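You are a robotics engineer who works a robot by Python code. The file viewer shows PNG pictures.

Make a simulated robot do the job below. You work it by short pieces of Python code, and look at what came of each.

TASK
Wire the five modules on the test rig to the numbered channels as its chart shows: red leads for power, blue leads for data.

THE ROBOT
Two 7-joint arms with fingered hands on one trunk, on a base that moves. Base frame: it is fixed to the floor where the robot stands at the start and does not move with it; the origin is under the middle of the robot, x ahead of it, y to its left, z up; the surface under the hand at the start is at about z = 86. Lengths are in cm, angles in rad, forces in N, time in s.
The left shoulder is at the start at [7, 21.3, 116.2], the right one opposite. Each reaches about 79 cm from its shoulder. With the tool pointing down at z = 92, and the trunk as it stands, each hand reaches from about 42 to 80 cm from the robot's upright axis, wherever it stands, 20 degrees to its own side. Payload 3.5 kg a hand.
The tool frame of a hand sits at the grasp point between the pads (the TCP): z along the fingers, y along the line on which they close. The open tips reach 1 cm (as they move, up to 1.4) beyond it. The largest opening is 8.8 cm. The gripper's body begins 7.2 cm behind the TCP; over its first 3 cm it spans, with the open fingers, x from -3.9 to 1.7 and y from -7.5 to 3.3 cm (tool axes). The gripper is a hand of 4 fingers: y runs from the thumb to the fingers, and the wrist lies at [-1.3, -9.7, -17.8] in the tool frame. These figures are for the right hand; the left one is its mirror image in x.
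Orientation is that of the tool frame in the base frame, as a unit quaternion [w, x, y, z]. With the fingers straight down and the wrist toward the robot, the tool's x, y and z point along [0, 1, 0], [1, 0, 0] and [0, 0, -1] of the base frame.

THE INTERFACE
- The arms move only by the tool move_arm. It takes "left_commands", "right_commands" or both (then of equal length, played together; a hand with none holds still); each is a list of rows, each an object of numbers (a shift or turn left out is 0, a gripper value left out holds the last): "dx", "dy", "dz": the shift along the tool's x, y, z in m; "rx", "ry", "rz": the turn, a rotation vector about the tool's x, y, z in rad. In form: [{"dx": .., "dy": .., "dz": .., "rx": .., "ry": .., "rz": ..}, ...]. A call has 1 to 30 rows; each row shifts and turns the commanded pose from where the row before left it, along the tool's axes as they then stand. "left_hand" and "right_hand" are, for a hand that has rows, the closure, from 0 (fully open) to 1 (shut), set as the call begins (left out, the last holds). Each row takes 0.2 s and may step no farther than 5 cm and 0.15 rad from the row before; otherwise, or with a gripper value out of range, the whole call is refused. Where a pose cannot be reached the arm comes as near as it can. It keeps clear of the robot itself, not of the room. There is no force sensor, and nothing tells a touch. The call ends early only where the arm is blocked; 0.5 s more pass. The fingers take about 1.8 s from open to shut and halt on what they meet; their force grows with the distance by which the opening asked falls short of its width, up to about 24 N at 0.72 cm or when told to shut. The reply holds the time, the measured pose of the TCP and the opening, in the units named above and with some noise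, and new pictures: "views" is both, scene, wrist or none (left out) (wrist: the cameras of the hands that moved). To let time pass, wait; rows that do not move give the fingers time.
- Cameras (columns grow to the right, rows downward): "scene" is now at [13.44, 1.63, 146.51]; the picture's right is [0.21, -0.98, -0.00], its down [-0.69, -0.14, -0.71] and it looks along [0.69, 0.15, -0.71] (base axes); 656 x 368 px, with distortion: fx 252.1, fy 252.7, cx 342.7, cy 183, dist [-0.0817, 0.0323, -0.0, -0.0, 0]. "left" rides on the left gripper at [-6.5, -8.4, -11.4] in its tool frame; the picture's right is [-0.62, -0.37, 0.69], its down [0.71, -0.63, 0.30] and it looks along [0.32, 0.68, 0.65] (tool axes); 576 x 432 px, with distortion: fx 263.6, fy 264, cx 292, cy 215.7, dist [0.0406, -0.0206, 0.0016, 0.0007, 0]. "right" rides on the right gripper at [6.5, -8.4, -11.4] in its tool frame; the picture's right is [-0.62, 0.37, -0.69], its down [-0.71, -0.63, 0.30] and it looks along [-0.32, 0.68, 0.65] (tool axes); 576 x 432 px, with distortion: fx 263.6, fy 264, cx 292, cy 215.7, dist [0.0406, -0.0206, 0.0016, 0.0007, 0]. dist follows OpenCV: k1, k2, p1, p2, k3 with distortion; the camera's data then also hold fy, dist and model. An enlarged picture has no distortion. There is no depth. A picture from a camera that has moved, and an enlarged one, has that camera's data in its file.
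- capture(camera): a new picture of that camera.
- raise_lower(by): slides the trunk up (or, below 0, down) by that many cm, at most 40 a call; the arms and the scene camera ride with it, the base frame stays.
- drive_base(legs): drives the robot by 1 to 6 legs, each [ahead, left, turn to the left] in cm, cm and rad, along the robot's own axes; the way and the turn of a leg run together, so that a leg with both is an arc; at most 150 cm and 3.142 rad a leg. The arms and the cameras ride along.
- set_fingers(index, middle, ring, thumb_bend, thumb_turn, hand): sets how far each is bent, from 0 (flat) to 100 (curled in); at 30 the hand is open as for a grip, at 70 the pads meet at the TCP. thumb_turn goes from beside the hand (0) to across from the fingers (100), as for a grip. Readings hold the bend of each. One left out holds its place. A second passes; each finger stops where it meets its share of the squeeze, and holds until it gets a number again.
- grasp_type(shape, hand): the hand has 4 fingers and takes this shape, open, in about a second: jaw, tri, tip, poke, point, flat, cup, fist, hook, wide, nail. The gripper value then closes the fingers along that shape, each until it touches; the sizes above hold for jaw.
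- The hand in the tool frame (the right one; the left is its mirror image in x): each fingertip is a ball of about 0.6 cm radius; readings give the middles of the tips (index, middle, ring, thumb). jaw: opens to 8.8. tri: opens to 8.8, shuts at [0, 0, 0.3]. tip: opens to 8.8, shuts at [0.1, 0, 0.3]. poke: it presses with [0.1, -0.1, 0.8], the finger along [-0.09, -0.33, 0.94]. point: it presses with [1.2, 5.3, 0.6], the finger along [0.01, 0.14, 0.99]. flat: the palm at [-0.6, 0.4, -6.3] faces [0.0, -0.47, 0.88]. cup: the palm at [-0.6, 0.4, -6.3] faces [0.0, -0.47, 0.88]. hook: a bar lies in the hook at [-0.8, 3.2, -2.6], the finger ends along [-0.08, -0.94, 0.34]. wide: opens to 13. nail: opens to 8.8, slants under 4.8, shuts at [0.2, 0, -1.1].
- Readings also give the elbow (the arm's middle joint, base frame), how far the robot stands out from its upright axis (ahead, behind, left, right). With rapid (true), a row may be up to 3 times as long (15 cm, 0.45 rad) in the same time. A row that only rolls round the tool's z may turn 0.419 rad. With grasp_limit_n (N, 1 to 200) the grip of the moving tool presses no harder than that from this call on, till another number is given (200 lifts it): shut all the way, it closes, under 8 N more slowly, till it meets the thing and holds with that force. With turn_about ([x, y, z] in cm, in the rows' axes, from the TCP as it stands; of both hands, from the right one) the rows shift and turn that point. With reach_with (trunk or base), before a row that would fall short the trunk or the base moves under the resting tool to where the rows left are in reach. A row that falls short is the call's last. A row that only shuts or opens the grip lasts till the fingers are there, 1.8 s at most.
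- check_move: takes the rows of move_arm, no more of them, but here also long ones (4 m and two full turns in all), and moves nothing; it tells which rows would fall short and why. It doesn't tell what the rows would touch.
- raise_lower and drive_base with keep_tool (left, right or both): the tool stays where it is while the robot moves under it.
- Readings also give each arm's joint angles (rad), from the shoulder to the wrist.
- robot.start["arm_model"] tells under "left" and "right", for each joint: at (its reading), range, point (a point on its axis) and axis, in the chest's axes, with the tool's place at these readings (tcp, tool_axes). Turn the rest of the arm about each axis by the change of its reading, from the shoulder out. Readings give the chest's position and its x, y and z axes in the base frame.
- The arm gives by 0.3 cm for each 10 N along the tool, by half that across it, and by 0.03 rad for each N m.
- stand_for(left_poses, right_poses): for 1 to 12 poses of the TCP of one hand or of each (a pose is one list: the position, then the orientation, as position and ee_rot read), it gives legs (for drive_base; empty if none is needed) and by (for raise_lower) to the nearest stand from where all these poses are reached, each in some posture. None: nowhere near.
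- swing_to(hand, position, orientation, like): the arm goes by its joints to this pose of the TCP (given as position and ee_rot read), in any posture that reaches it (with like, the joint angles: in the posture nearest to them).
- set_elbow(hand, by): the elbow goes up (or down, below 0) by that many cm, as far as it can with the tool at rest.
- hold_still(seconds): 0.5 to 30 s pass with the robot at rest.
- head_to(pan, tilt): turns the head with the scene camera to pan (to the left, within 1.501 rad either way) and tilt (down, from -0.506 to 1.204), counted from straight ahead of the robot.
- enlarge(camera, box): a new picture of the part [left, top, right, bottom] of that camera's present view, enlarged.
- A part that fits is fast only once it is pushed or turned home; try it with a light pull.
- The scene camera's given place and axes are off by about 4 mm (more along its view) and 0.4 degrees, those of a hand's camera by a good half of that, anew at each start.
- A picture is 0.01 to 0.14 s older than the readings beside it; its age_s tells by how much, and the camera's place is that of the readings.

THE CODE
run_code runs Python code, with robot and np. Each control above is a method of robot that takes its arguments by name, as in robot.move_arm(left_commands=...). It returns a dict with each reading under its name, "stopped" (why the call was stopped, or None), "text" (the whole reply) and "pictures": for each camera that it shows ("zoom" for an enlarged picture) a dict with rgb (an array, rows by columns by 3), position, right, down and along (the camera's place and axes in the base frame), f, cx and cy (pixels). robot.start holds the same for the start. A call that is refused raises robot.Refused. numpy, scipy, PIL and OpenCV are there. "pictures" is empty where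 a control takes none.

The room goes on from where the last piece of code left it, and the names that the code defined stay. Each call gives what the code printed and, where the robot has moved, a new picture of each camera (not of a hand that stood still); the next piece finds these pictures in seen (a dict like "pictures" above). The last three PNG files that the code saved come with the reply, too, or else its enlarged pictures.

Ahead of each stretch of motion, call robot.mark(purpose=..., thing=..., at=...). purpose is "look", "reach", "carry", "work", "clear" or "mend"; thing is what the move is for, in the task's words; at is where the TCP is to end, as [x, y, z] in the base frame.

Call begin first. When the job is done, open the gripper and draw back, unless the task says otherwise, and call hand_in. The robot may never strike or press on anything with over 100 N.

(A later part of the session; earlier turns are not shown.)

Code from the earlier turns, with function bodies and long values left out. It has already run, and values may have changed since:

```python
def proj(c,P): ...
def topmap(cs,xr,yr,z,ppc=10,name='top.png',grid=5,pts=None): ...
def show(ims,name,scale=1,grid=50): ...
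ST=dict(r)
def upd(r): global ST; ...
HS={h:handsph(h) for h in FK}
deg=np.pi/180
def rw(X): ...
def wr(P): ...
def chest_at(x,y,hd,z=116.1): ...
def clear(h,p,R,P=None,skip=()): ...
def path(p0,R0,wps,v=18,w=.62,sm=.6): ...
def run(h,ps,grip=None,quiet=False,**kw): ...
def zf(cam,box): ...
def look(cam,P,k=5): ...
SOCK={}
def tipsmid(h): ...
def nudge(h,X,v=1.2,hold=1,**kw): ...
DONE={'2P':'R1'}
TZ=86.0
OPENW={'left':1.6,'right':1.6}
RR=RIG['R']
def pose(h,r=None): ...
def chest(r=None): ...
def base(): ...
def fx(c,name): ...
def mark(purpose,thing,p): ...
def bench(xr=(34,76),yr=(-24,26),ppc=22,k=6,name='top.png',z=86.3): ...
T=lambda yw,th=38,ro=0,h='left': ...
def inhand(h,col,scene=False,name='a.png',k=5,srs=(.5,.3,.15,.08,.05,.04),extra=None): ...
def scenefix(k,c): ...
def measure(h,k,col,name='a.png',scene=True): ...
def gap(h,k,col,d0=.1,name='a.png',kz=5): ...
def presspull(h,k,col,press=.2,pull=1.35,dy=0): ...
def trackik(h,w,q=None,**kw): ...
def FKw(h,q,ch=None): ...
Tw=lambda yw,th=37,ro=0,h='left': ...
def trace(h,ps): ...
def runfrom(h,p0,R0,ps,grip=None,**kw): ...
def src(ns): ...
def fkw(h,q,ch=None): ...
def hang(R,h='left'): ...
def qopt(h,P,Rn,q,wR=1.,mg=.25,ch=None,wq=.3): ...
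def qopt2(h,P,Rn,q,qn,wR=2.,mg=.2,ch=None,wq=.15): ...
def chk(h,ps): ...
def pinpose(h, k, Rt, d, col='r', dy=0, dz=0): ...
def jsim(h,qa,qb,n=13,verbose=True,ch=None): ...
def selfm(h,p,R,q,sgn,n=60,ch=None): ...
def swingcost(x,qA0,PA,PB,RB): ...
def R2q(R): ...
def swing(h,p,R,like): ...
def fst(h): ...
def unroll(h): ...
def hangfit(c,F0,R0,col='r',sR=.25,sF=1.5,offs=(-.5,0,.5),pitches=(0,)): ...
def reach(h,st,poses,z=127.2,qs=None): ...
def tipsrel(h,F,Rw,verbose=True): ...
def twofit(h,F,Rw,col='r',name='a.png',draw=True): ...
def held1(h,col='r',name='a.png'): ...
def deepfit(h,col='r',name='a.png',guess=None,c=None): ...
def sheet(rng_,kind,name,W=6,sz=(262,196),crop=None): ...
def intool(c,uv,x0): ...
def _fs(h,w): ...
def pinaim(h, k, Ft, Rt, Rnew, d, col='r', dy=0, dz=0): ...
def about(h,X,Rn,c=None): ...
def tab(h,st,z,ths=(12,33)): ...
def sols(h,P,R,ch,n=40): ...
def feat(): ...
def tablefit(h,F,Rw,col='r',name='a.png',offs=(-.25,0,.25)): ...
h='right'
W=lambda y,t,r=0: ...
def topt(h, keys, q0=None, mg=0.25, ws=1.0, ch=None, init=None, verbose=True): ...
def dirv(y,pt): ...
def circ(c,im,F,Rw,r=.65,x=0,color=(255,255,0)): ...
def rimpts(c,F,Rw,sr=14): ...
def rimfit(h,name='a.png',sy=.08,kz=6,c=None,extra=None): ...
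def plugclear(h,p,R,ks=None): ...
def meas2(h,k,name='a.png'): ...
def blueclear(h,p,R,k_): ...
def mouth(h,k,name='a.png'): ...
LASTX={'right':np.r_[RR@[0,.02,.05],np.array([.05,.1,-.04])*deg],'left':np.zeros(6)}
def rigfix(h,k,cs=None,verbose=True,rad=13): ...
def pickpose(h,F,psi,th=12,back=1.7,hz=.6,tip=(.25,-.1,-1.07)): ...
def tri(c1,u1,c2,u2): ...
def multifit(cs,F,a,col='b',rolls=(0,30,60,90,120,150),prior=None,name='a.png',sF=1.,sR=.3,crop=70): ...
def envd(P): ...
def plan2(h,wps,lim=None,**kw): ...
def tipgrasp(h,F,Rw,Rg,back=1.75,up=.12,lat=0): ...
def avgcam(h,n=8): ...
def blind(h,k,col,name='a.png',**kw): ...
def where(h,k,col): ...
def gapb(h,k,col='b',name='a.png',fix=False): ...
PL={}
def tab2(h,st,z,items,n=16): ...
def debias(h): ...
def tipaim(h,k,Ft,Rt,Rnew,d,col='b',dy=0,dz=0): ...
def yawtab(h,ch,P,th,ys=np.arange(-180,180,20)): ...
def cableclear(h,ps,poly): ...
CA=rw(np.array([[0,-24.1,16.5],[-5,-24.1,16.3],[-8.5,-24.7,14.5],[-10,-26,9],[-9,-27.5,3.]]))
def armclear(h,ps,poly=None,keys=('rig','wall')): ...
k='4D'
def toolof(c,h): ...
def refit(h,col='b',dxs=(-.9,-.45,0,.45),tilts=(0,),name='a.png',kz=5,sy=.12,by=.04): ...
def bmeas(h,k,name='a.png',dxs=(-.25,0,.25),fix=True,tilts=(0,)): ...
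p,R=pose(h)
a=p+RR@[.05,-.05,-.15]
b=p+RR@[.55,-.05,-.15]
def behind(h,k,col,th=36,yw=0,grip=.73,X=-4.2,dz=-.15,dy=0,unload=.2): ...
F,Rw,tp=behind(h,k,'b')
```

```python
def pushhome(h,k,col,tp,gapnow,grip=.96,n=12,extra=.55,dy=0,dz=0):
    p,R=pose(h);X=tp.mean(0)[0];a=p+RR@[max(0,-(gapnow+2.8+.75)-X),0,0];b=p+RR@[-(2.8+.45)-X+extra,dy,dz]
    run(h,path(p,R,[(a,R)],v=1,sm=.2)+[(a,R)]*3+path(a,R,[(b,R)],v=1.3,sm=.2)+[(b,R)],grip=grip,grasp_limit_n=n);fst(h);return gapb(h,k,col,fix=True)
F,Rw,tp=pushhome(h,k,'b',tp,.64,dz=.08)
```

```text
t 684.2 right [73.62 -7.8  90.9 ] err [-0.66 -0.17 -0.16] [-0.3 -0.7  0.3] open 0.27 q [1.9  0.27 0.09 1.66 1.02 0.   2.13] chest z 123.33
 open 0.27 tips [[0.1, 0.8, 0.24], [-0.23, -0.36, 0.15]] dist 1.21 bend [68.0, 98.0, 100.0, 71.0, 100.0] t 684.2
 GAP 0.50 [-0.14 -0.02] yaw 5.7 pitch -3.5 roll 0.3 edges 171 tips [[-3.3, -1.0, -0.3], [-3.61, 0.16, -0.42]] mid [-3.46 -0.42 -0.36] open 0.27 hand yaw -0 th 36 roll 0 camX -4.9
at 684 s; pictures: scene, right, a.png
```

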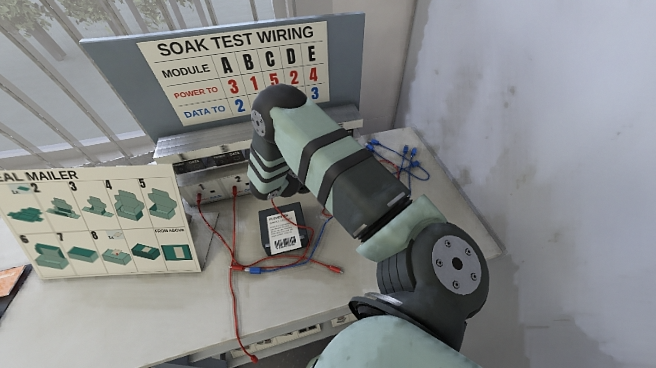

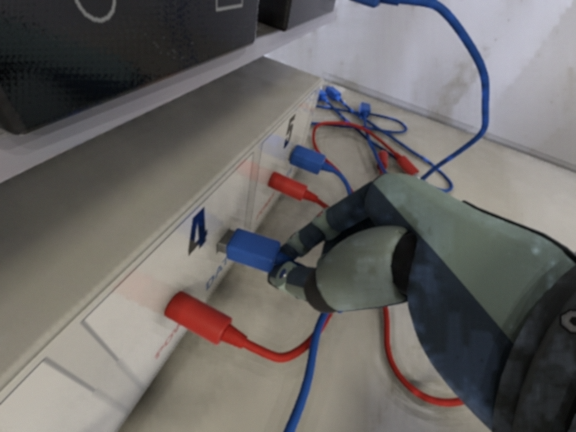

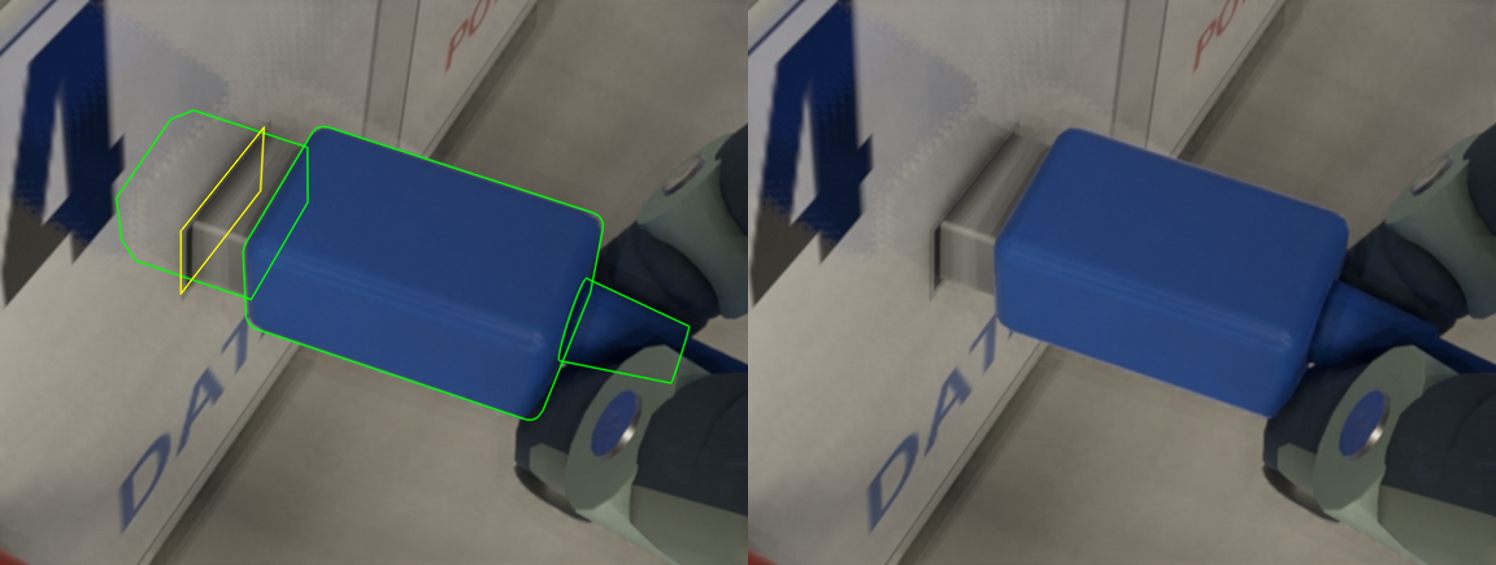

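```python
nudge(h,[.1,.42,0],v=.9);fst(h);F,Rw,tp=gapb(h,k,fix=True)
```

```text
t 685.7 right [73.9  -7.28 90.93] err [0.22 0.09 0.03] [-0.1  0.1 -0. ] open 0.0 q [ 1.9   0.26  0.1   1.64  1.02 -0.01  2.12] chest z 123.31
 open 0.0 tips [[0.0, 0.97, 0.51], [-0.16, -0.52, 0.21]] dist 1.53 bend [63.0, 94.0, 96.0, 71.0, 100.0] t 685.7
 GAP 0.00 [-0.09 -0.07] yaw 1.6 pitch -1.2 roll 0.0 edges 172 tips [[-2.92, -0.65, -0.39], [-3.22, 0.85, -0.25]] mid [-3.07  0.1  -0.32] open 0.0 hand yaw -0 th 36 roll 1 camX -4.5
at 686 s; pictures: scene, right, a.png
```

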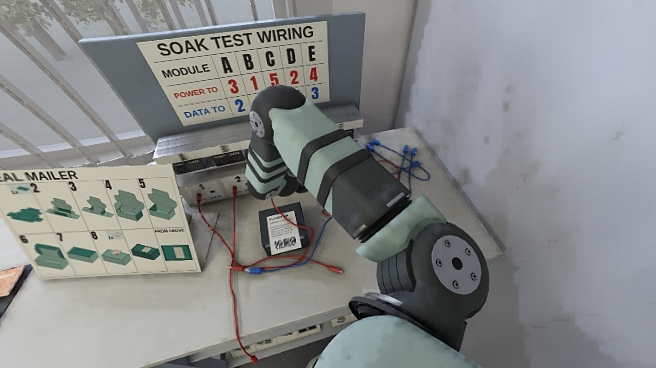

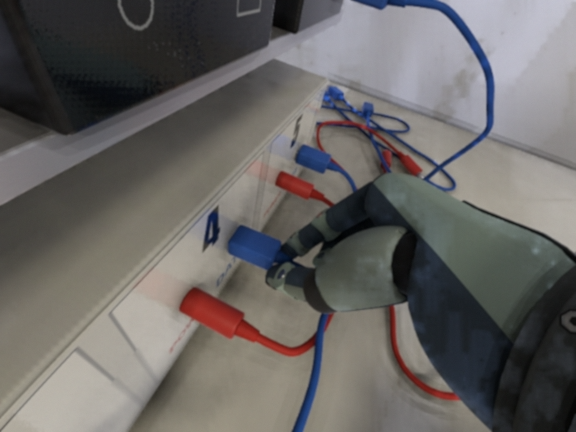

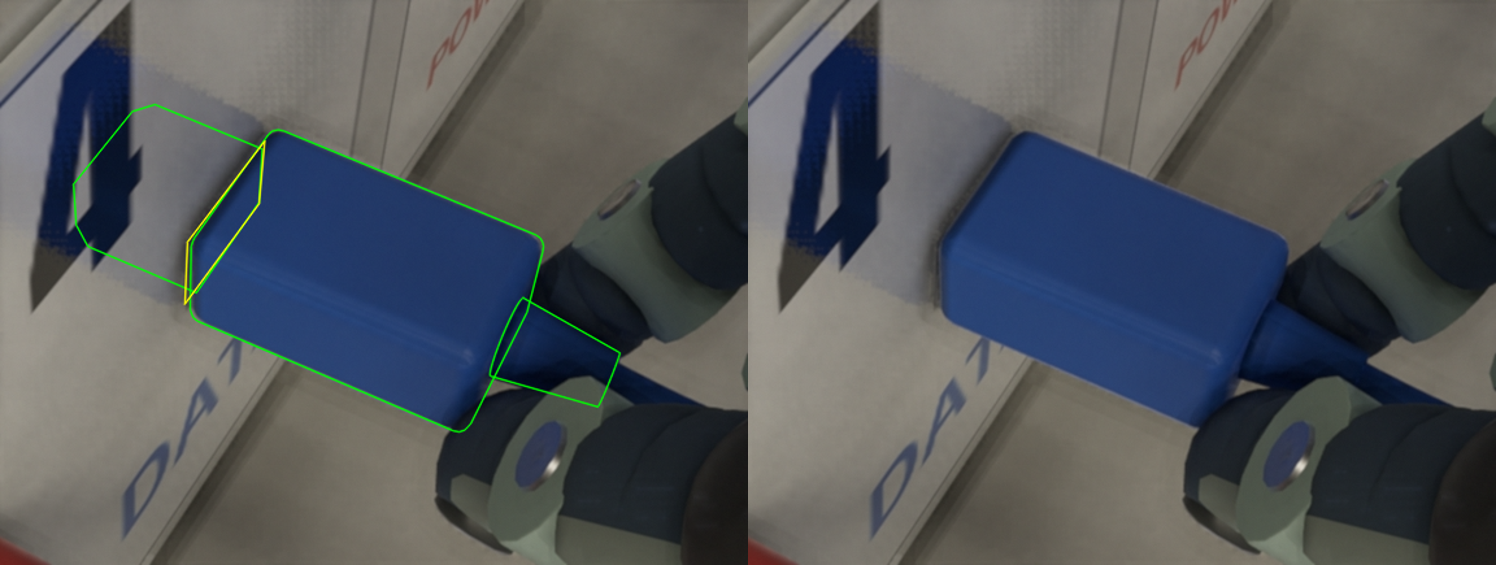

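```python
mark('work','press and light pull on the blue plug in channel 4',pose(h)[0])
p,R=pose(h);a=p+RR@[.2,0,.05];b=a+RR@[-1.5,0,.15]
run(h,[(a,R)]*2+path(a,R,[(b,R)],v=2.2,sm=.2));fst(h);F,Rw,tp=gapb(h,k,fix=True)
z1=zf(h,[295,65,485,207]);show([z1],'b.png',scale=2.2,grid=0)
```

```text
t 687.7 right [73.1  -7.41 91.22] err [0.49 0.   0.09] [ 0.4  0.6 -0.1] open 0.0 q [1.92 0.26 0.1  1.69 1.04 0.02 2.16] chest z 123.31
 open 0.0 tips [[0.05, 0.83, 0.49], [-0.01, -0.54, 0.3]] dist 1.38 bend [64.0, 94.0, 95.0, 70.0, 100.0] t 687.7
 GAP -0.01 [-0.06 -0.06] yaw 0.2 pitch -1.5 roll 0.2 edges 171 tips [[-3.72, -0.42, -0.08], [-3.88, 0.95, 0.03]] mid [-3.8   0.27 -0.03] open 0.0 hand yaw -0 th 36 roll 0 camX -5.2
at 688 s; pictures: scene, right, a.png, b.png
```

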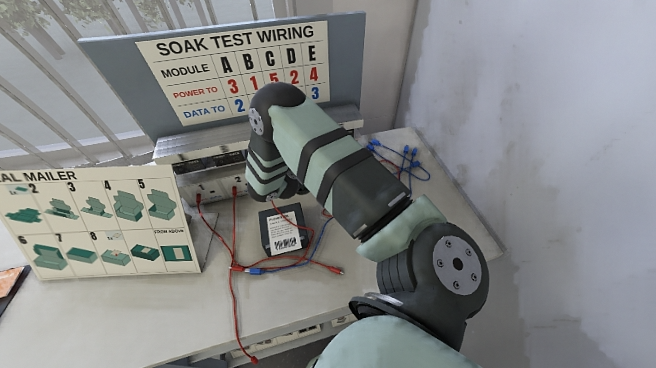

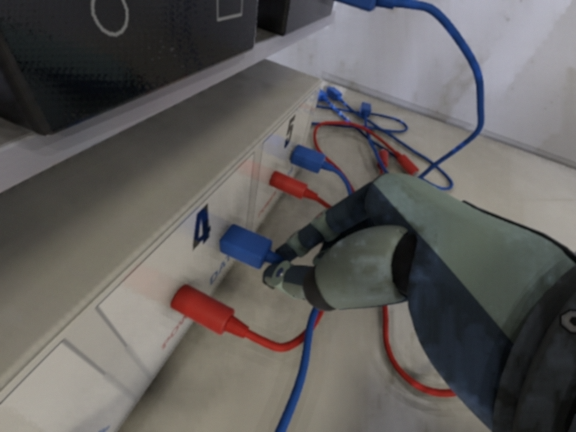

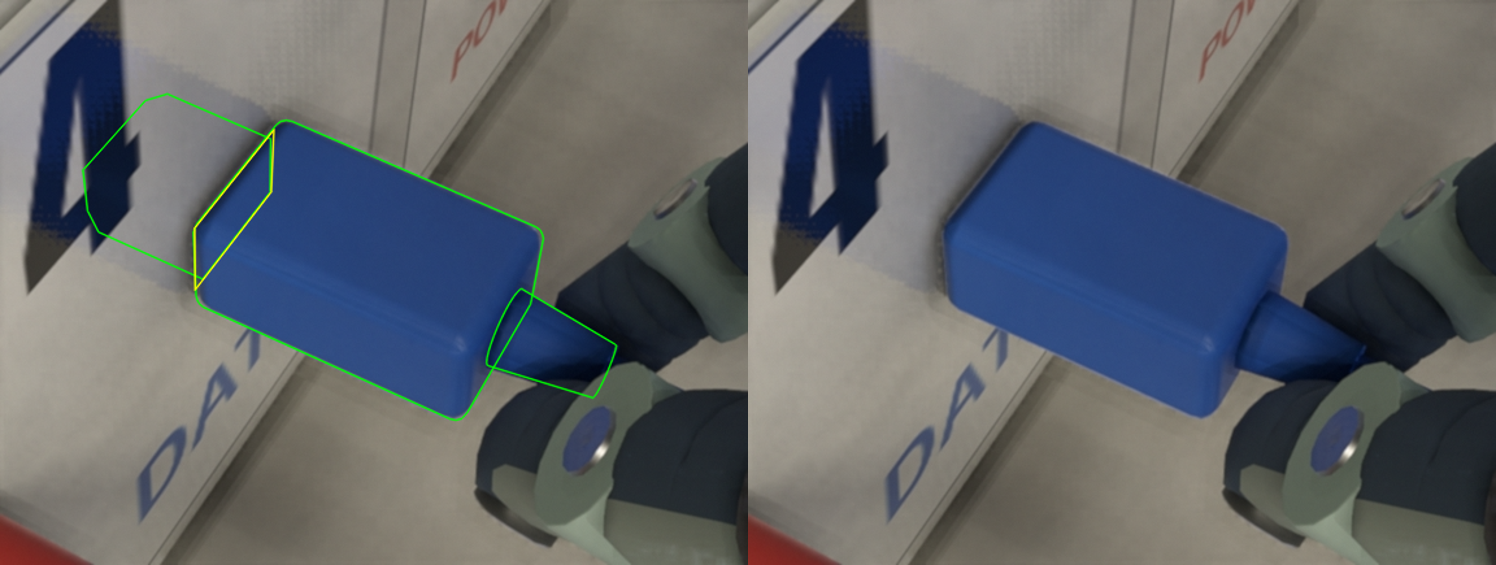

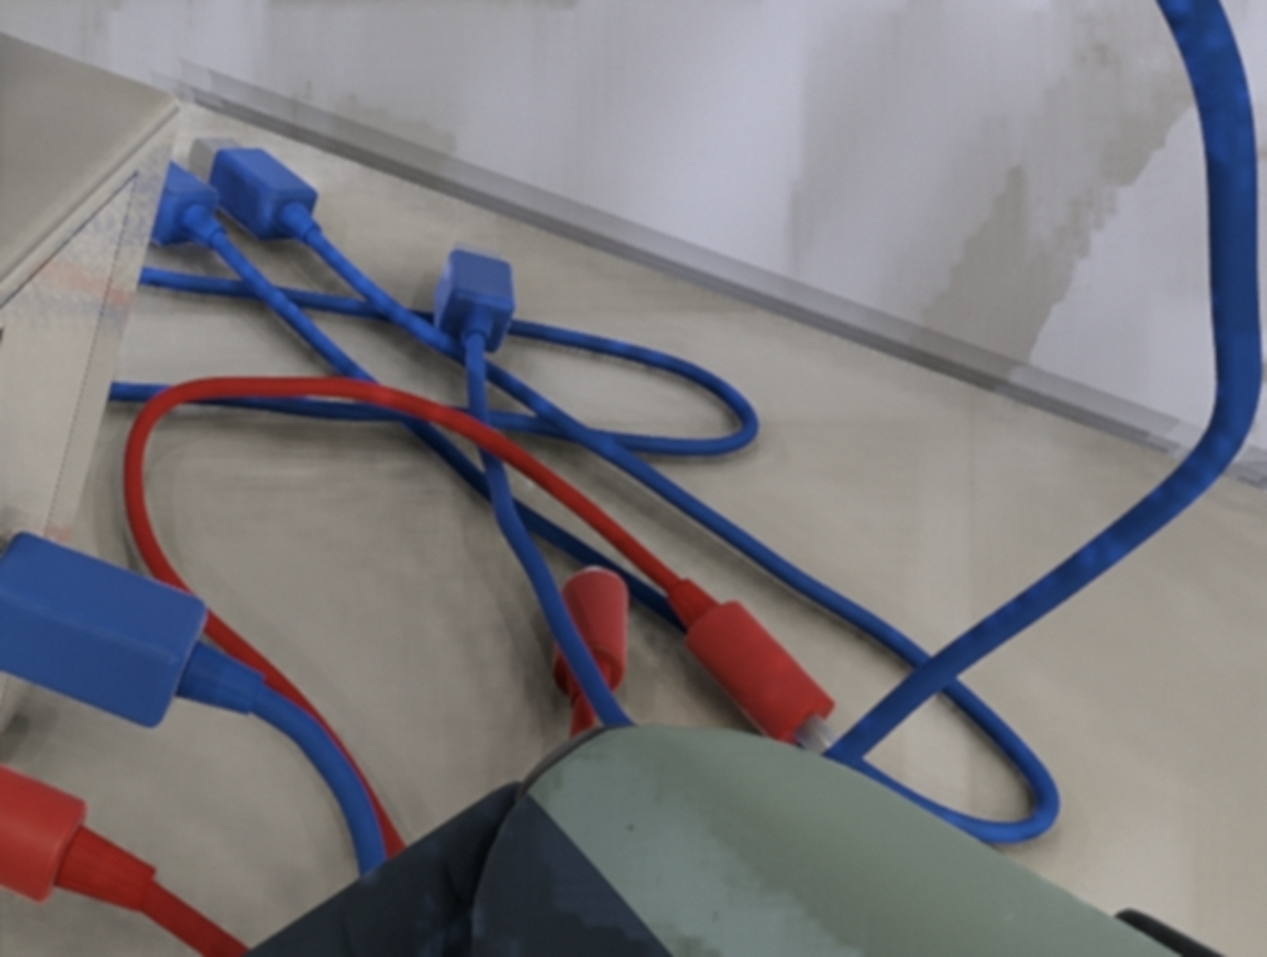

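```python
DONE['4D']='B'
print(DONE)
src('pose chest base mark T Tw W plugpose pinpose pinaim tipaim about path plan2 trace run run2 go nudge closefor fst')
```

```text
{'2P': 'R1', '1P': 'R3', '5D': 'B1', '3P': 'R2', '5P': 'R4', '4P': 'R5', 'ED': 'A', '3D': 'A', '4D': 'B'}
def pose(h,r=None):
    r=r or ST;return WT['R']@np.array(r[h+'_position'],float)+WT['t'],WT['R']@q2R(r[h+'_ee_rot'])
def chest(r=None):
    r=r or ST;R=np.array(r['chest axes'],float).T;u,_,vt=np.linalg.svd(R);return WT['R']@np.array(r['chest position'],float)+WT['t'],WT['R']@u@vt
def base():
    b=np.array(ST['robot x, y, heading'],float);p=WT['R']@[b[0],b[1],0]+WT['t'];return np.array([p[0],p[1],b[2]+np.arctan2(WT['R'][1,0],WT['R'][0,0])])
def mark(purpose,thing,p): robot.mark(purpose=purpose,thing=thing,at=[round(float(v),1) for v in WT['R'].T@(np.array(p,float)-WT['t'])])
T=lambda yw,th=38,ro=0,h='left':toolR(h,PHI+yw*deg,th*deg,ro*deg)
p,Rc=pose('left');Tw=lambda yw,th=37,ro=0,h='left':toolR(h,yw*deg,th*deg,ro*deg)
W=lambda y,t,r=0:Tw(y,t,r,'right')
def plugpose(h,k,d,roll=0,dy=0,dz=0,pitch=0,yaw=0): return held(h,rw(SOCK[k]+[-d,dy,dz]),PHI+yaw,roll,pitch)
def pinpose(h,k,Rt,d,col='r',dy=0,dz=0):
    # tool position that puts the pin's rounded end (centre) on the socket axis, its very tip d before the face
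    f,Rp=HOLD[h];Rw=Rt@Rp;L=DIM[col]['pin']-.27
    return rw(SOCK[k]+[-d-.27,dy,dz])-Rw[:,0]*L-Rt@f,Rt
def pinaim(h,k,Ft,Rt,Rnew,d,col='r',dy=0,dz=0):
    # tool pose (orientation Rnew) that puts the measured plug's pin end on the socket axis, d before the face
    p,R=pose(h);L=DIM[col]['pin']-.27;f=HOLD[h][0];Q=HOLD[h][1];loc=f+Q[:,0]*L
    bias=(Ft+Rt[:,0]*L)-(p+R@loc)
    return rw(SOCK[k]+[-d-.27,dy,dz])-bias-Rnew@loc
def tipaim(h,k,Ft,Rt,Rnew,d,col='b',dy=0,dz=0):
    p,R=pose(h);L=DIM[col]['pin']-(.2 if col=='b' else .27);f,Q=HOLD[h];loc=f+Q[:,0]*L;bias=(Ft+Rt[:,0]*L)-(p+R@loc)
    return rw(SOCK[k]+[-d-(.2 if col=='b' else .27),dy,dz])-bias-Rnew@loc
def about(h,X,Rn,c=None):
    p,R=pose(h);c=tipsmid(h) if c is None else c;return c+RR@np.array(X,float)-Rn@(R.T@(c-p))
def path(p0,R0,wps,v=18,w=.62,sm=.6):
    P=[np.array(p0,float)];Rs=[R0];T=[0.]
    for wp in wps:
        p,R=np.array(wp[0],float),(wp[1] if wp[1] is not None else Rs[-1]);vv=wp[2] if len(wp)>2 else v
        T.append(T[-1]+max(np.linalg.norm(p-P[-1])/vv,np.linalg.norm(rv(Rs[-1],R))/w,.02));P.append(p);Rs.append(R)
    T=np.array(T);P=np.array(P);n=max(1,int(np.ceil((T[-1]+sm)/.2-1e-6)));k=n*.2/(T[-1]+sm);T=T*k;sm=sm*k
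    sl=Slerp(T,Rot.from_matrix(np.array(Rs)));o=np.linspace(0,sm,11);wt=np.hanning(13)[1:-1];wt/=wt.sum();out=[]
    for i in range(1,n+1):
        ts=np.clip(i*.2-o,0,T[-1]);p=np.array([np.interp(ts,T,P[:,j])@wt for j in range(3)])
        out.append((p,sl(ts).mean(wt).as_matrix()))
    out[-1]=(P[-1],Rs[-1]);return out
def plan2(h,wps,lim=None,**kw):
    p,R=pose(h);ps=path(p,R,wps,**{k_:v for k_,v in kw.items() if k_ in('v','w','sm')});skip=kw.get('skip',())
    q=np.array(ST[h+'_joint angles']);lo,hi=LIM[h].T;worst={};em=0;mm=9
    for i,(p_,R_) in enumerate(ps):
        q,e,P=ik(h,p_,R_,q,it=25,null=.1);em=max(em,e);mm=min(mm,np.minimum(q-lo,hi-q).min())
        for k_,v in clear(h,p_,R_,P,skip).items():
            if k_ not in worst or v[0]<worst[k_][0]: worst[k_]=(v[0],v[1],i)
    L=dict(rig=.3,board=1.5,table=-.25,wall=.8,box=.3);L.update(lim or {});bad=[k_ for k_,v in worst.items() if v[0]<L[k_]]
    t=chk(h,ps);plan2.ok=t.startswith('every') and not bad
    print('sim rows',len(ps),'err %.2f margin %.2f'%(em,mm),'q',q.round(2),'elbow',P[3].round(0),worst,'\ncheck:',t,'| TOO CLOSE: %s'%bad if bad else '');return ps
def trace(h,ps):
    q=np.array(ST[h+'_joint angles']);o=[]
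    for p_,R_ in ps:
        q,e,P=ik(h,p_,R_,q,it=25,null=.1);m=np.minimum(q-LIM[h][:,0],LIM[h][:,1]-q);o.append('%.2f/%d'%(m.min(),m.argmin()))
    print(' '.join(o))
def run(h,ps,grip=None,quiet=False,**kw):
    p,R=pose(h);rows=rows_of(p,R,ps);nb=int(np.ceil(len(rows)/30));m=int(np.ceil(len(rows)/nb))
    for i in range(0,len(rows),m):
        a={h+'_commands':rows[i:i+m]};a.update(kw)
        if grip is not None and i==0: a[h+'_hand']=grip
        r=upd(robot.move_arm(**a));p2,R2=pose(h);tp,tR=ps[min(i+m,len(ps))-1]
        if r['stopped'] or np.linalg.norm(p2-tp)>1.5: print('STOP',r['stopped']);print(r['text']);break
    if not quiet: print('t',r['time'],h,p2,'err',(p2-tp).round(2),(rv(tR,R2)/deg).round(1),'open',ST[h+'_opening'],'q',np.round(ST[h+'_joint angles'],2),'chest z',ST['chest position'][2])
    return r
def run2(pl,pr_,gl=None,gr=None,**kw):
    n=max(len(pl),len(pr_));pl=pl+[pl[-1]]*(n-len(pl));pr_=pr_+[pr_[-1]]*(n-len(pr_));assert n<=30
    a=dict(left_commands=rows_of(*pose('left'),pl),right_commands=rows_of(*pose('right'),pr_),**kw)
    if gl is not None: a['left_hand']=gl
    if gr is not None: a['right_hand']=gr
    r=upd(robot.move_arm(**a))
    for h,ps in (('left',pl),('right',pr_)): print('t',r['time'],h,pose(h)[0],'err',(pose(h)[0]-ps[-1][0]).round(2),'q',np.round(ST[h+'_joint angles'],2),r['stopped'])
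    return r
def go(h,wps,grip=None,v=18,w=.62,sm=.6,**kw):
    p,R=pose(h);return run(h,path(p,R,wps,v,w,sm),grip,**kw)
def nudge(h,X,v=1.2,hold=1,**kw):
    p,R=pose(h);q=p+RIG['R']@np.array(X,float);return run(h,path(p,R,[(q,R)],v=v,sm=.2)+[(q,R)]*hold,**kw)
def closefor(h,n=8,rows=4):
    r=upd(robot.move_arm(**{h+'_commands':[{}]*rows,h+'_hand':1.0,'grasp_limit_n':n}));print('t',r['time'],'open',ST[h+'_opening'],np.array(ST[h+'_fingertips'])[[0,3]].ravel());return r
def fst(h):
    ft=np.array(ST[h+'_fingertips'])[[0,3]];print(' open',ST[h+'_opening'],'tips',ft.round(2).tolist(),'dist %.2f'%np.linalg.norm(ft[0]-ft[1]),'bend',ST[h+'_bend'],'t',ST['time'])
at 688 s; pictures: none, as the robot has not moved
```

```python
print(pose('right')[0],hang(pose('right')[1],'right'),base(),ST['chest position'])
cs=bench((52,98),(-54,-10),ppc=22,k=6,name='top.png')
c=fx(robot.capture(camera='scene')['pictures']['scene'],'scene');show([c],'b.png',scale=2)
print({k_:(np.round(v[0],1),round(float(np.arctan2(v[1][1,0],v[1][0,0])/deg))) for k_,v in PL.items()})
print(CA)
```

```text
[73.1  -7.41 91.22] yaw 6 th 36 roll 0 [ 8.04  -7.87   0.806] [8.27, -7.67, 123.31]
{'B4a': (array([ 86.5, -43.5,  86.6]), -27), 'B4b': (array([ 85. , -46.9,  86.6]), -26), 'P4': (array([ 77.9, -46. ,  87. ]), -96), 'B5a': (array([ 90.1, -28.8,  86.7]), 28), 'B5b': (array([ 92.5, -31.4,  86.7]), 42), 'P2': (array([ 65.3, -44.1,  86.9]), -118)}
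[[ 78.222 -18.184 102.59 ]
 [ 73.247 -18.69  102.39 ]
 [ 69.826 -19.641 100.59 ]
 [ 68.465 -21.086  95.09 ]
 [ 69.612 -22.477  89.09 ]]
at 688 s; pictures: top.png, b.png
```

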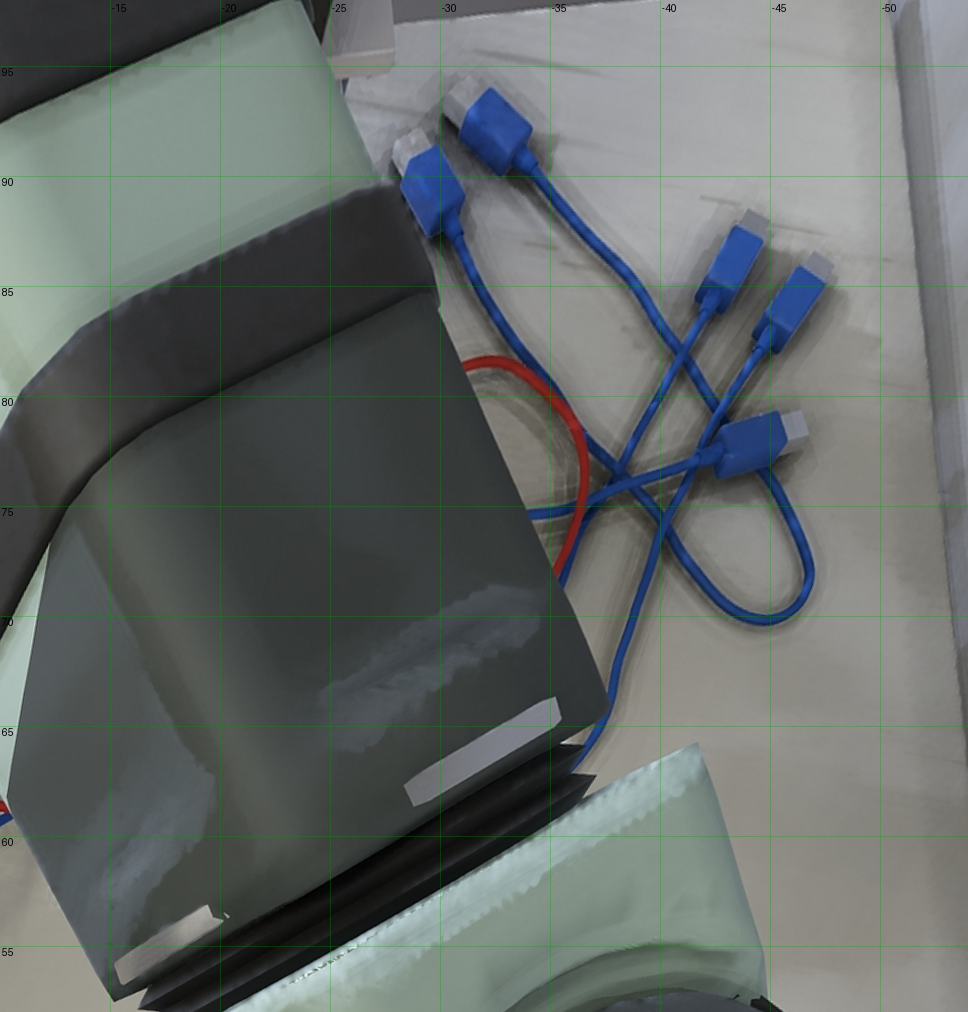

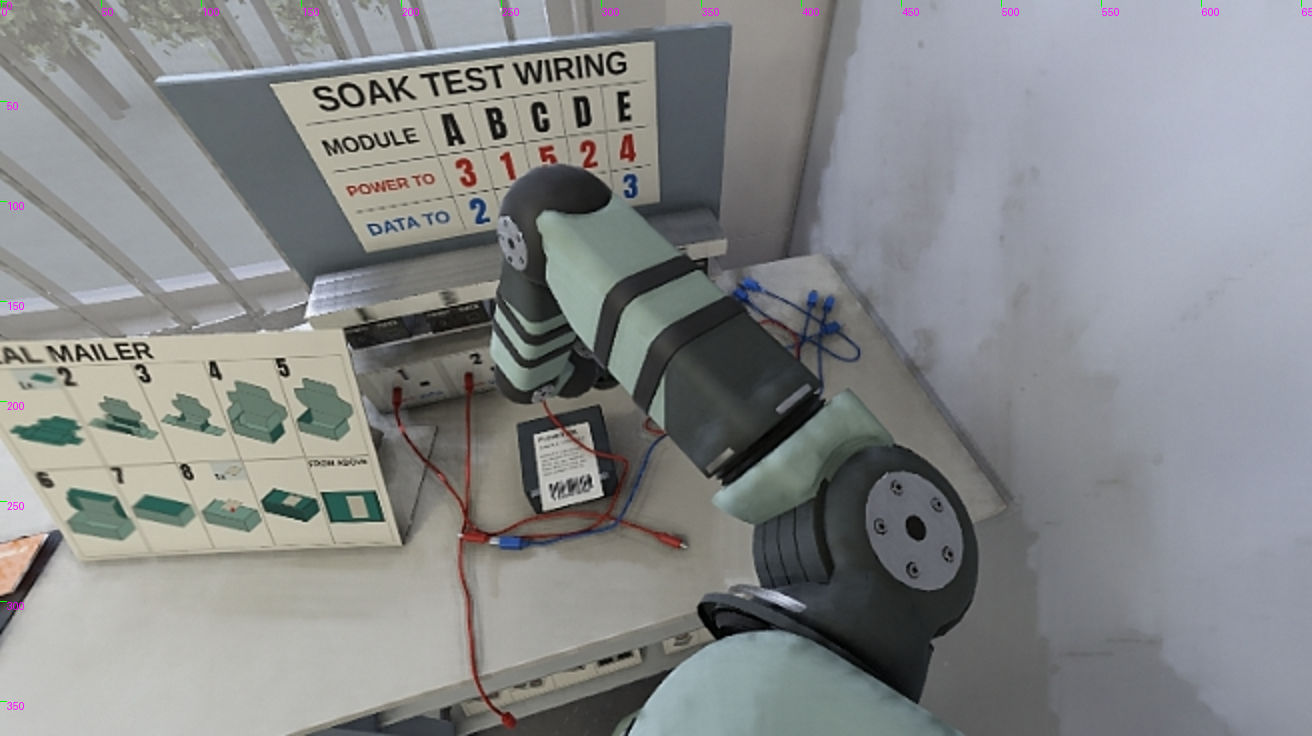

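```python
h='right';ch=chest()
for P in [(68,-32),(71,-32),(78,-45),(70,-45),(62,-33)]:
    yawtab(h,ch,P,12)
for z in (116,127,133):
    ch2=chest_at(*base(),z);print(z);yawtab(h,ch2,(68,-32),12)
print({k_:rw(SOCK[k_]).round(1) for k_ in SOCK})
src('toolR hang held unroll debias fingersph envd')
print(HS['right'].round(1))
```

```text
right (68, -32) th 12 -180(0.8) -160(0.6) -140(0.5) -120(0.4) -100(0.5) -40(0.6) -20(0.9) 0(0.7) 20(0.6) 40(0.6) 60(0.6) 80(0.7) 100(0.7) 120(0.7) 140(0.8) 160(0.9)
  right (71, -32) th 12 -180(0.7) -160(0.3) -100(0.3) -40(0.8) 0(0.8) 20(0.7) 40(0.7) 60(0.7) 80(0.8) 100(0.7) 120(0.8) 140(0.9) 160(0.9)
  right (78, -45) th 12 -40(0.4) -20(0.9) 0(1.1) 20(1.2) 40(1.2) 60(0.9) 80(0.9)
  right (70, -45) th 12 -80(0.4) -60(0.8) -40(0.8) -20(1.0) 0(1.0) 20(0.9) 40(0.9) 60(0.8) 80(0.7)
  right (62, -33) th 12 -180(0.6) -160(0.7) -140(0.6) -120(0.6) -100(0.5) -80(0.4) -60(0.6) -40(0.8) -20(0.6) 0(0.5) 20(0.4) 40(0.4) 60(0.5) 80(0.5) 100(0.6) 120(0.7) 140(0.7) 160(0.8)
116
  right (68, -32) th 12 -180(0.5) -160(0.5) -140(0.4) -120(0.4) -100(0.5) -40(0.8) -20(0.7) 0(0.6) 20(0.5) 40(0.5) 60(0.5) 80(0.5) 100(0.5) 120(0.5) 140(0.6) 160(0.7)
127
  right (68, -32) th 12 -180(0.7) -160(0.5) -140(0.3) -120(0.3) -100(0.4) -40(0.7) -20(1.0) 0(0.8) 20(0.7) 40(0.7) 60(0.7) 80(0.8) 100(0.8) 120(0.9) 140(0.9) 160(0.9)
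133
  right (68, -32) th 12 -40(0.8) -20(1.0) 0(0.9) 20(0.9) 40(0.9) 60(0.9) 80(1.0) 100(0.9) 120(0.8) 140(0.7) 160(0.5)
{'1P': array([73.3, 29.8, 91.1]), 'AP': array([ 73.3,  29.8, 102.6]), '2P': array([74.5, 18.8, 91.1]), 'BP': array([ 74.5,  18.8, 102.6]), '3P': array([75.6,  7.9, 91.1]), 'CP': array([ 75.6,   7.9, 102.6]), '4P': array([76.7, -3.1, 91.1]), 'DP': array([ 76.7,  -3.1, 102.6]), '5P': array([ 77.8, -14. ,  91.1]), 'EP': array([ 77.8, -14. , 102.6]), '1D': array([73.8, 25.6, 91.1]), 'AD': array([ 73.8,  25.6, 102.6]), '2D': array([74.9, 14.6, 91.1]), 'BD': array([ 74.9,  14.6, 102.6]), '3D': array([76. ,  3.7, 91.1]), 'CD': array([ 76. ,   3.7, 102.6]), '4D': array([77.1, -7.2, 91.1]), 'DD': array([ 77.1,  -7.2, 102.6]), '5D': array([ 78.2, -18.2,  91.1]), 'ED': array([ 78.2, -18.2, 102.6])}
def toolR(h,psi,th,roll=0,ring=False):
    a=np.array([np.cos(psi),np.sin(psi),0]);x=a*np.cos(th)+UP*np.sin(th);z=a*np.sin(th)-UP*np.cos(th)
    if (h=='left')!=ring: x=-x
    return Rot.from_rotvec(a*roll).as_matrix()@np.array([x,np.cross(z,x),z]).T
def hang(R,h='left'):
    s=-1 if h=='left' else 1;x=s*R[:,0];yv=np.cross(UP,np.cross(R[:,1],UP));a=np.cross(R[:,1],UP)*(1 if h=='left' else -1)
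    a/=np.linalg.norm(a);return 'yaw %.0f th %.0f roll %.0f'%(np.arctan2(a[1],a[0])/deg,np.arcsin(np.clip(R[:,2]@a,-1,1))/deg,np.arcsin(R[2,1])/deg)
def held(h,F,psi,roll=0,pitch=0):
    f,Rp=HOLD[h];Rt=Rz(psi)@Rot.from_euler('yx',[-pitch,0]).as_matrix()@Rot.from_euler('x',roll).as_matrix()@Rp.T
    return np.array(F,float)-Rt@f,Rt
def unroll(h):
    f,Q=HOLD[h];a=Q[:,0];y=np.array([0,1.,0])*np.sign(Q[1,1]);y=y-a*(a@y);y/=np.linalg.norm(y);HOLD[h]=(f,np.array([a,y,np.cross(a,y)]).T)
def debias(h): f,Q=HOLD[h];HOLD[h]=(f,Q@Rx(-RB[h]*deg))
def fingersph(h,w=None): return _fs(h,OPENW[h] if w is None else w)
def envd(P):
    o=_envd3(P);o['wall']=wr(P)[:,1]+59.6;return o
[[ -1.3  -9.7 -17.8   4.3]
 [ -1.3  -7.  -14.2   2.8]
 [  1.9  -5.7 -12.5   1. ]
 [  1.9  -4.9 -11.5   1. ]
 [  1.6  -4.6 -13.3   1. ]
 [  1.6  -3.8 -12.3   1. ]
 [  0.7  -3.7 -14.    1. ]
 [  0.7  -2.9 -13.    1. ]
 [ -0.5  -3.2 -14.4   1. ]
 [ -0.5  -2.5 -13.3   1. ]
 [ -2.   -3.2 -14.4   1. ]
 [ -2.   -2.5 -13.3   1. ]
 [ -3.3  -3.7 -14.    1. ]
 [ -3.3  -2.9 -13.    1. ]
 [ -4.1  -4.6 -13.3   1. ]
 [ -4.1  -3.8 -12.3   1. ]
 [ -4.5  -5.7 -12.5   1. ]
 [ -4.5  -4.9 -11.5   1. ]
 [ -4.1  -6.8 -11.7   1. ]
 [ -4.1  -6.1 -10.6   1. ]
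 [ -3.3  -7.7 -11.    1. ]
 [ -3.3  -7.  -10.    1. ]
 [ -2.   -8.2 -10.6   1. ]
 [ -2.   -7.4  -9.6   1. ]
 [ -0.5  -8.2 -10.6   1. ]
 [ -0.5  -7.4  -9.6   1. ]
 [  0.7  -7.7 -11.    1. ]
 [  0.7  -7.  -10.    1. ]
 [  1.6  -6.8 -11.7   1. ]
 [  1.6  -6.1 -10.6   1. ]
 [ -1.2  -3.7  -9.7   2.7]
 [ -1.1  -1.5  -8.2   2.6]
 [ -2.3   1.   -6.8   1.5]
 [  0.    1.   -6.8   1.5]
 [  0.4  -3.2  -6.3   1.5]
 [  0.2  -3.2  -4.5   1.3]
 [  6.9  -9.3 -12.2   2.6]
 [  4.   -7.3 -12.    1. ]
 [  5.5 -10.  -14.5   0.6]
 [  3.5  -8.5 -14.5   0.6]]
at 688 s; pictures: none, as the robot has not moved
```

```python
c=fx(robot.capture(camera='right')['pictures']['right'],'right')
print(proj(c,[[68,-32,86.6],[71,-32,86.6],[78,-45,86.6],[62,-33,86.2]]))
show([c],'a.png',scale=1.8)
c2=look('right',[[69,-32,86.6]],3.5);show([c2],'b.png',scale=1.8)
```

```text
[[404.406 168.808]
 [382.263 159.086]
 [361.336 107.188]
 [449.98  187.629]]
at 688 s; pictures: a.png, b.png
```

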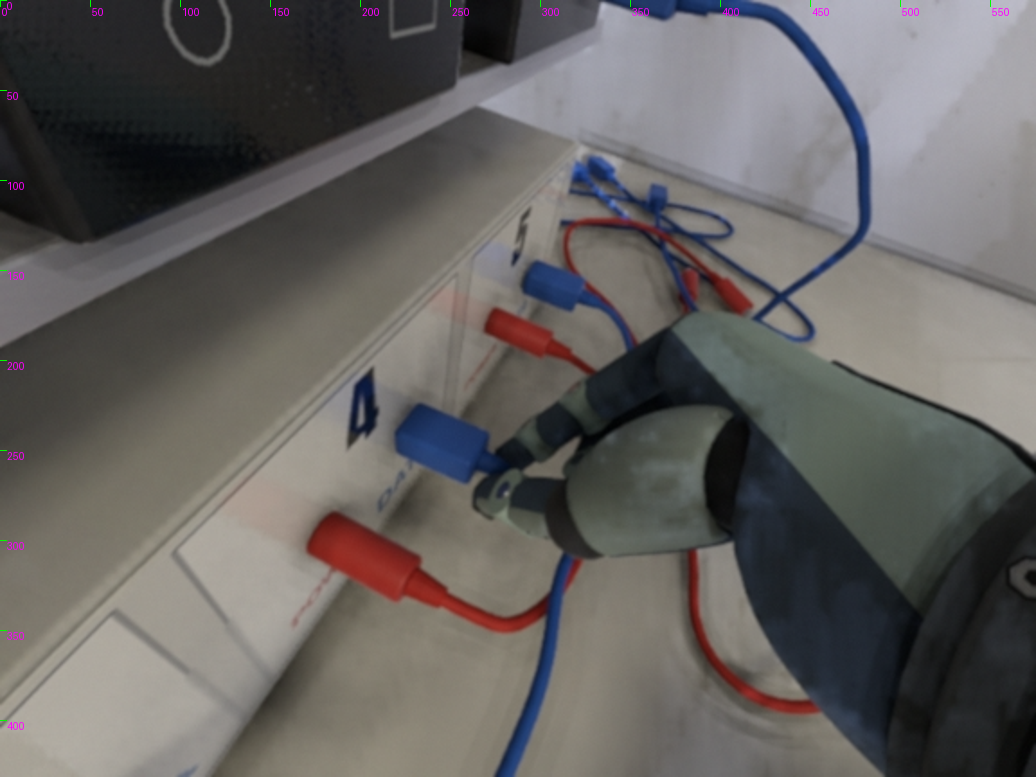

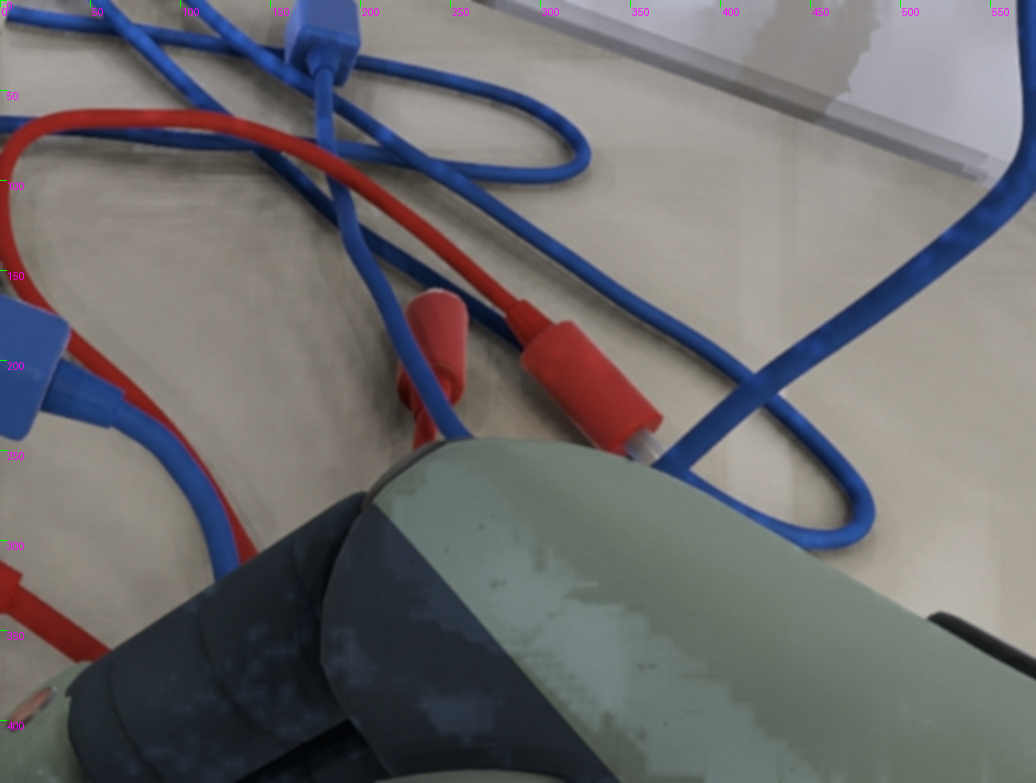

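```python
c2=look('right',[[68,-32,86.6]],6)
F,Rw=multifit([c2],np.array([66.8,-31.8,86.7]),dirv(155,0),'r',prior=lambda F_,R_:np.r_[(F_[2]-R_[2,0]*1.4-TZ-.7)/.1,R_[2,0]/.1],name='a.png')
topmap([c2,look('right',[[69,-32,86.6]],3.5)],(60,78),(-42,-26),86.4,ppc=45,name='top.png',grid=2)
print(OPENW)
```

```text
75 [ 66.61 -32.48  86.42] yaw 149 pitch -8 roll 0
{'left': 2.6, 'right': 1.4}
at 688 s; pictures: a.png, top.png
```

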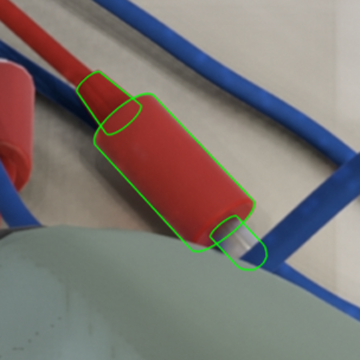

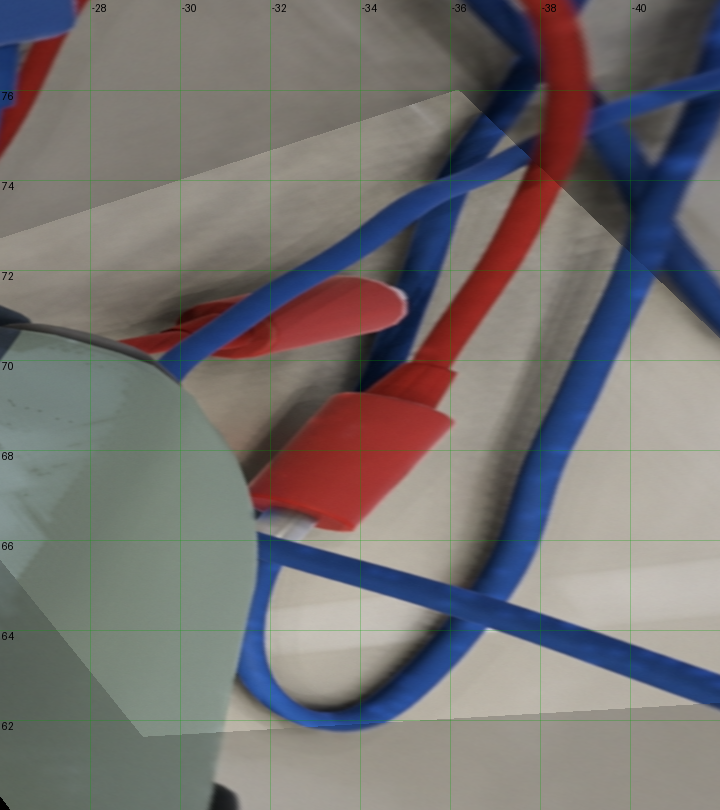

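```python
F5=np.array([66.7,-32.1,86.8]);p,R=pose(h)
pg,Rg=pickpose(h,F5,150,th=12,back=1.75,hz=.9)
hov=pg+[0,0,6.5]
OPENW['right']=2.2
for name,wps in dict(
 a=[(p+[-2.2,-.2,2.6],W(8,34)),((67.5,-9.5,99),W(15,25)),((66.5,-17,104.5),W(35,18)),((66,-27,103),W(90,12)),(hov+[0,0,2],W(140,12)),(hov,Rg)],
 b=[(p+[-2.2,-.2,2.6],W(8,34)),((66,-9.5,96),W(10,25)),((63.5,-17,96),W(20,15)),((63.5,-26,96),W(60,12)),(hov+[0,0,1.5],W(125,12)),(hov,Rg)],
 c=[(p+[-2.2,-.2,2.6],W(8,34)),((69,-9.5,100),W(5,28)),((69.5,-14,106),W(10,22)),((69.5,-24,106),W(45,15)),((68.5,-31,101),W(105,12)),(hov,Rg)]).items():
    print(name);ps=plan2(h,wps,v=16,w=.68);trace(h,ps);armclear(h,ps,CA);print(cableclear(h,ps,CA))
```

```text
a
sim rows 24 err 0.00 margin 0.10 q [ 2.47  1.26 -1.18  1.13 -1.22 -0.58 -0.87] elbow [ 52. -34. 128.] {'rig': (3.3, 36, 0), 'board': (16.9, 49, 0), 'table': (5.1, 46, 0), 'wall': (3.7, 49, 22), 'box': (3.1, 21, 0)} 
check: every row is in reach 
0.43/4 0.44/4 0.45/4 0.47/4 0.37/3 0.27/3 0.19/3 0.15/3 0.10/0 0.11/3 0.13/3 0.16/3 0.21/3 0.28/3 0.35/0 0.39/0 0.36/4 0.31/4 0.27/4 0.25/4 0.23/4 0.23/4 0.24/4 0.24/4
arm axis to ('rig', 'wall') cable: 16/54/23 17/54/24 18/52/24 20/51/25 21/48/25 23/45/25 25/41/25 26/38/25 26/36/25 27/37/25 27/34/25 27/31/25 27/28/26 27/25/26 26/22/26 26/19/26 25/17/26 25/15/26 25/13/26 24/11/26 24/9/26 24/8/26 23/8/26 23/8/26
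(4.2, 40, 6)
b
sim rows 26 err 0.01 margin 0.12 q [ 2.44  1.26 -1.17  1.12 -1.24 -0.57 -0.86] elbow [ 53. -34. 128.] {'rig': (3.3, 36, 0), 'board': (16.9, 49, 0), 'table': (5.1, 46, 0), 'wall': (3.6, 49, 24), 'box': (3.1, 21, 0)} 
check: every row is in reach 
0.43/4 0.43/4 0.44/4 0.46/4 0.40/3 0.31/3 0.24/3 0.19/3 0.15/3 0.12/3 0.12/3 0.14/3 0.18/3 0.24/3 0.32/3 0.41/3 0.46/4 0.39/4 0.33/4 0.29/4 0.26/4 0.23/4 0.22/4 0.21/4 0.22/4 0.23/4
arm axis to ('rig', 'wall') cable: 16/54/23 17/54/24 18/53/24 20/52/25 21/50/24 22/48/23 23/45/22 24/43/21 25/41/21 26/38/21 26/34/21 26/32/22 26/29/22 26/26/22 26/23/23 26/21/23 25/18/23 25/16/24 25/14/25 25/12/25 25/10/26 24/9/26 24/9/26 24/8/26 23/8/26 23/8/26
(3.8, 40, 8)
c
sim rows 27 err 0.00 margin 0.10 q [ 2.46  1.26 -1.18  1.13 -1.23 -0.58 -0.87] elbow [ 53. -34. 128.] {'rig': (3.3, 36, 0), 'board': (16.9, 49, 0), 'table': (5.1, 46, 0), 'wall': (3.6, 49, 26), 'box': (3.1, 21, 0)} 
check: every row is in reach 
0.43/4 0.43/4 0.43/4 0.43/4 0.44/4 0.47/4 0.42/0 0.33/0 0.25/0 0.17/0 0.10/0 0.17/0 0.25/0 0.28/3 0.31/0 0.34/0 0.37/0 0.40/0 0.39/4 0.32/4 0.28/4 0.25/4 0.23/4 0.23/4 0.23/4 0.24/4 0.24/4
arm axis to ('rig', 'wall') cable: 16/54/23 16/54/24 17/53/24 18/51/25 19/50/26 20/47/26 21/45/26 22/43/26 23/41/25 24/38/25 24/37/25 25/34/25 25/32/25 25/29/25 25/27/25 25/24/25 25/22/26 25/19/26 25/17/27 25/15/27 25/13/27 25/12/27 24/10/26 24/9/26 23/8/26 23/8/26 23/8/26
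(5.1, 40, 7)
at 688 s; pictures: scene
```

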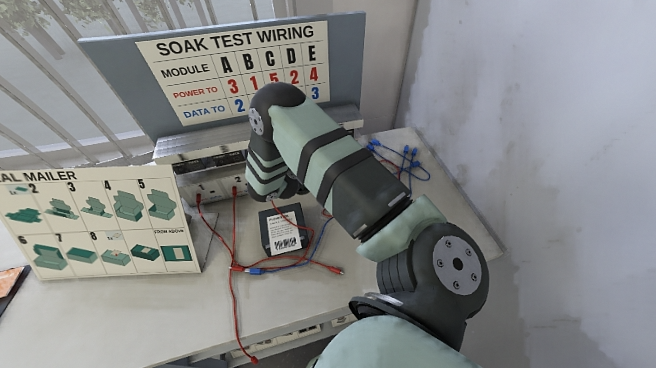

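```python
p,R=pose(h);pg,Rg=pickpose(h,F5,146,th=10,back=1.75,hz=.9);hov=pg+[0,0,6.5]
wps=[(p+[-2.2,-.2,2.6],W(8,34),8),((67.8,-9.5,99),W(15,25)),((66.8,-17,104.3),W(35,18)),((66.3,-27,103),W(90,12)),(hov+[0,0,2],W(137,10)),(hov,Rg)]
ps=plan2(h,wps,v=16,w=.68);armclear(h,ps,CA);print(cableclear(h,ps,CA));assert plan2.ok
mark('clear','blue plug in channel 4 data',wps[1][0])
run(h,[(p,R)]*2+ps[:6],grip=.71,grasp_limit_n=10,quiet=True) if False else None
r=run(h,[(p,R)]*2,grip=.71,grasp_limit_n=10,quiet=True)
mark('reach','free plug of the red lead from channel 4',hov)
r=run(h,ps)
upd(robot.grasp_type(shape='nail',hand=h));fst(h)
c=fx(robot.capture(camera='right')['pictures']['right'],'right');show([c],'b.png',scale=1.6)
c2=look('right',[F5],4);show([c2],'a.png',scale=1.6)
```

```text
sim rows 25 err 0.01 margin 0.12 q [ 2.45  1.2  -1.23  1.23 -1.21 -0.46 -0.9 ] elbow [ 53. -33. 129.] {'rig': (3.2, 36, 0), 'board': (16.9, 49, 0), 'table': (5.0, 46, 0), 'wall': (4.2, 49, 24), 'box': (3.0, 21, 0)} 
check: every row is in reach 
arm axis to ('rig', 'wall') cable: 16/54/23 16/54/23 17/54/24 18/53/24 19/51/25 21/49/25 22/46/25 24/42/25 25/39/25 26/37/25 26/37/25 26/35/25 26/32/25 26/28/25 26/25/26 26/23/26 26/20/26 25/18/26 25/16/26 25/13/26 24/11/26 24/10/26 24/9/26 24/8/26 24/8/26
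(3.9, 40, 7)
t 694.5 right [ 68.33 -33.06  92.13] err [ 0.07 -0.03 -0.17] [ 0.1  0.4 -0. ] open 2.32 q [ 2.6   1.22 -1.28  1.25 -1.12 -0.53 -0.95] chest z 123.27
 open 8.03 tips [[0.0, 4.85, 0.11], [0.03, -4.94, 0.1]] dist 9.79 bend [31.0, 93.0, 95.0, 35.0, 98.0] t 695.4
at 698 s; pictures: scene, right, b.png, a.png
```

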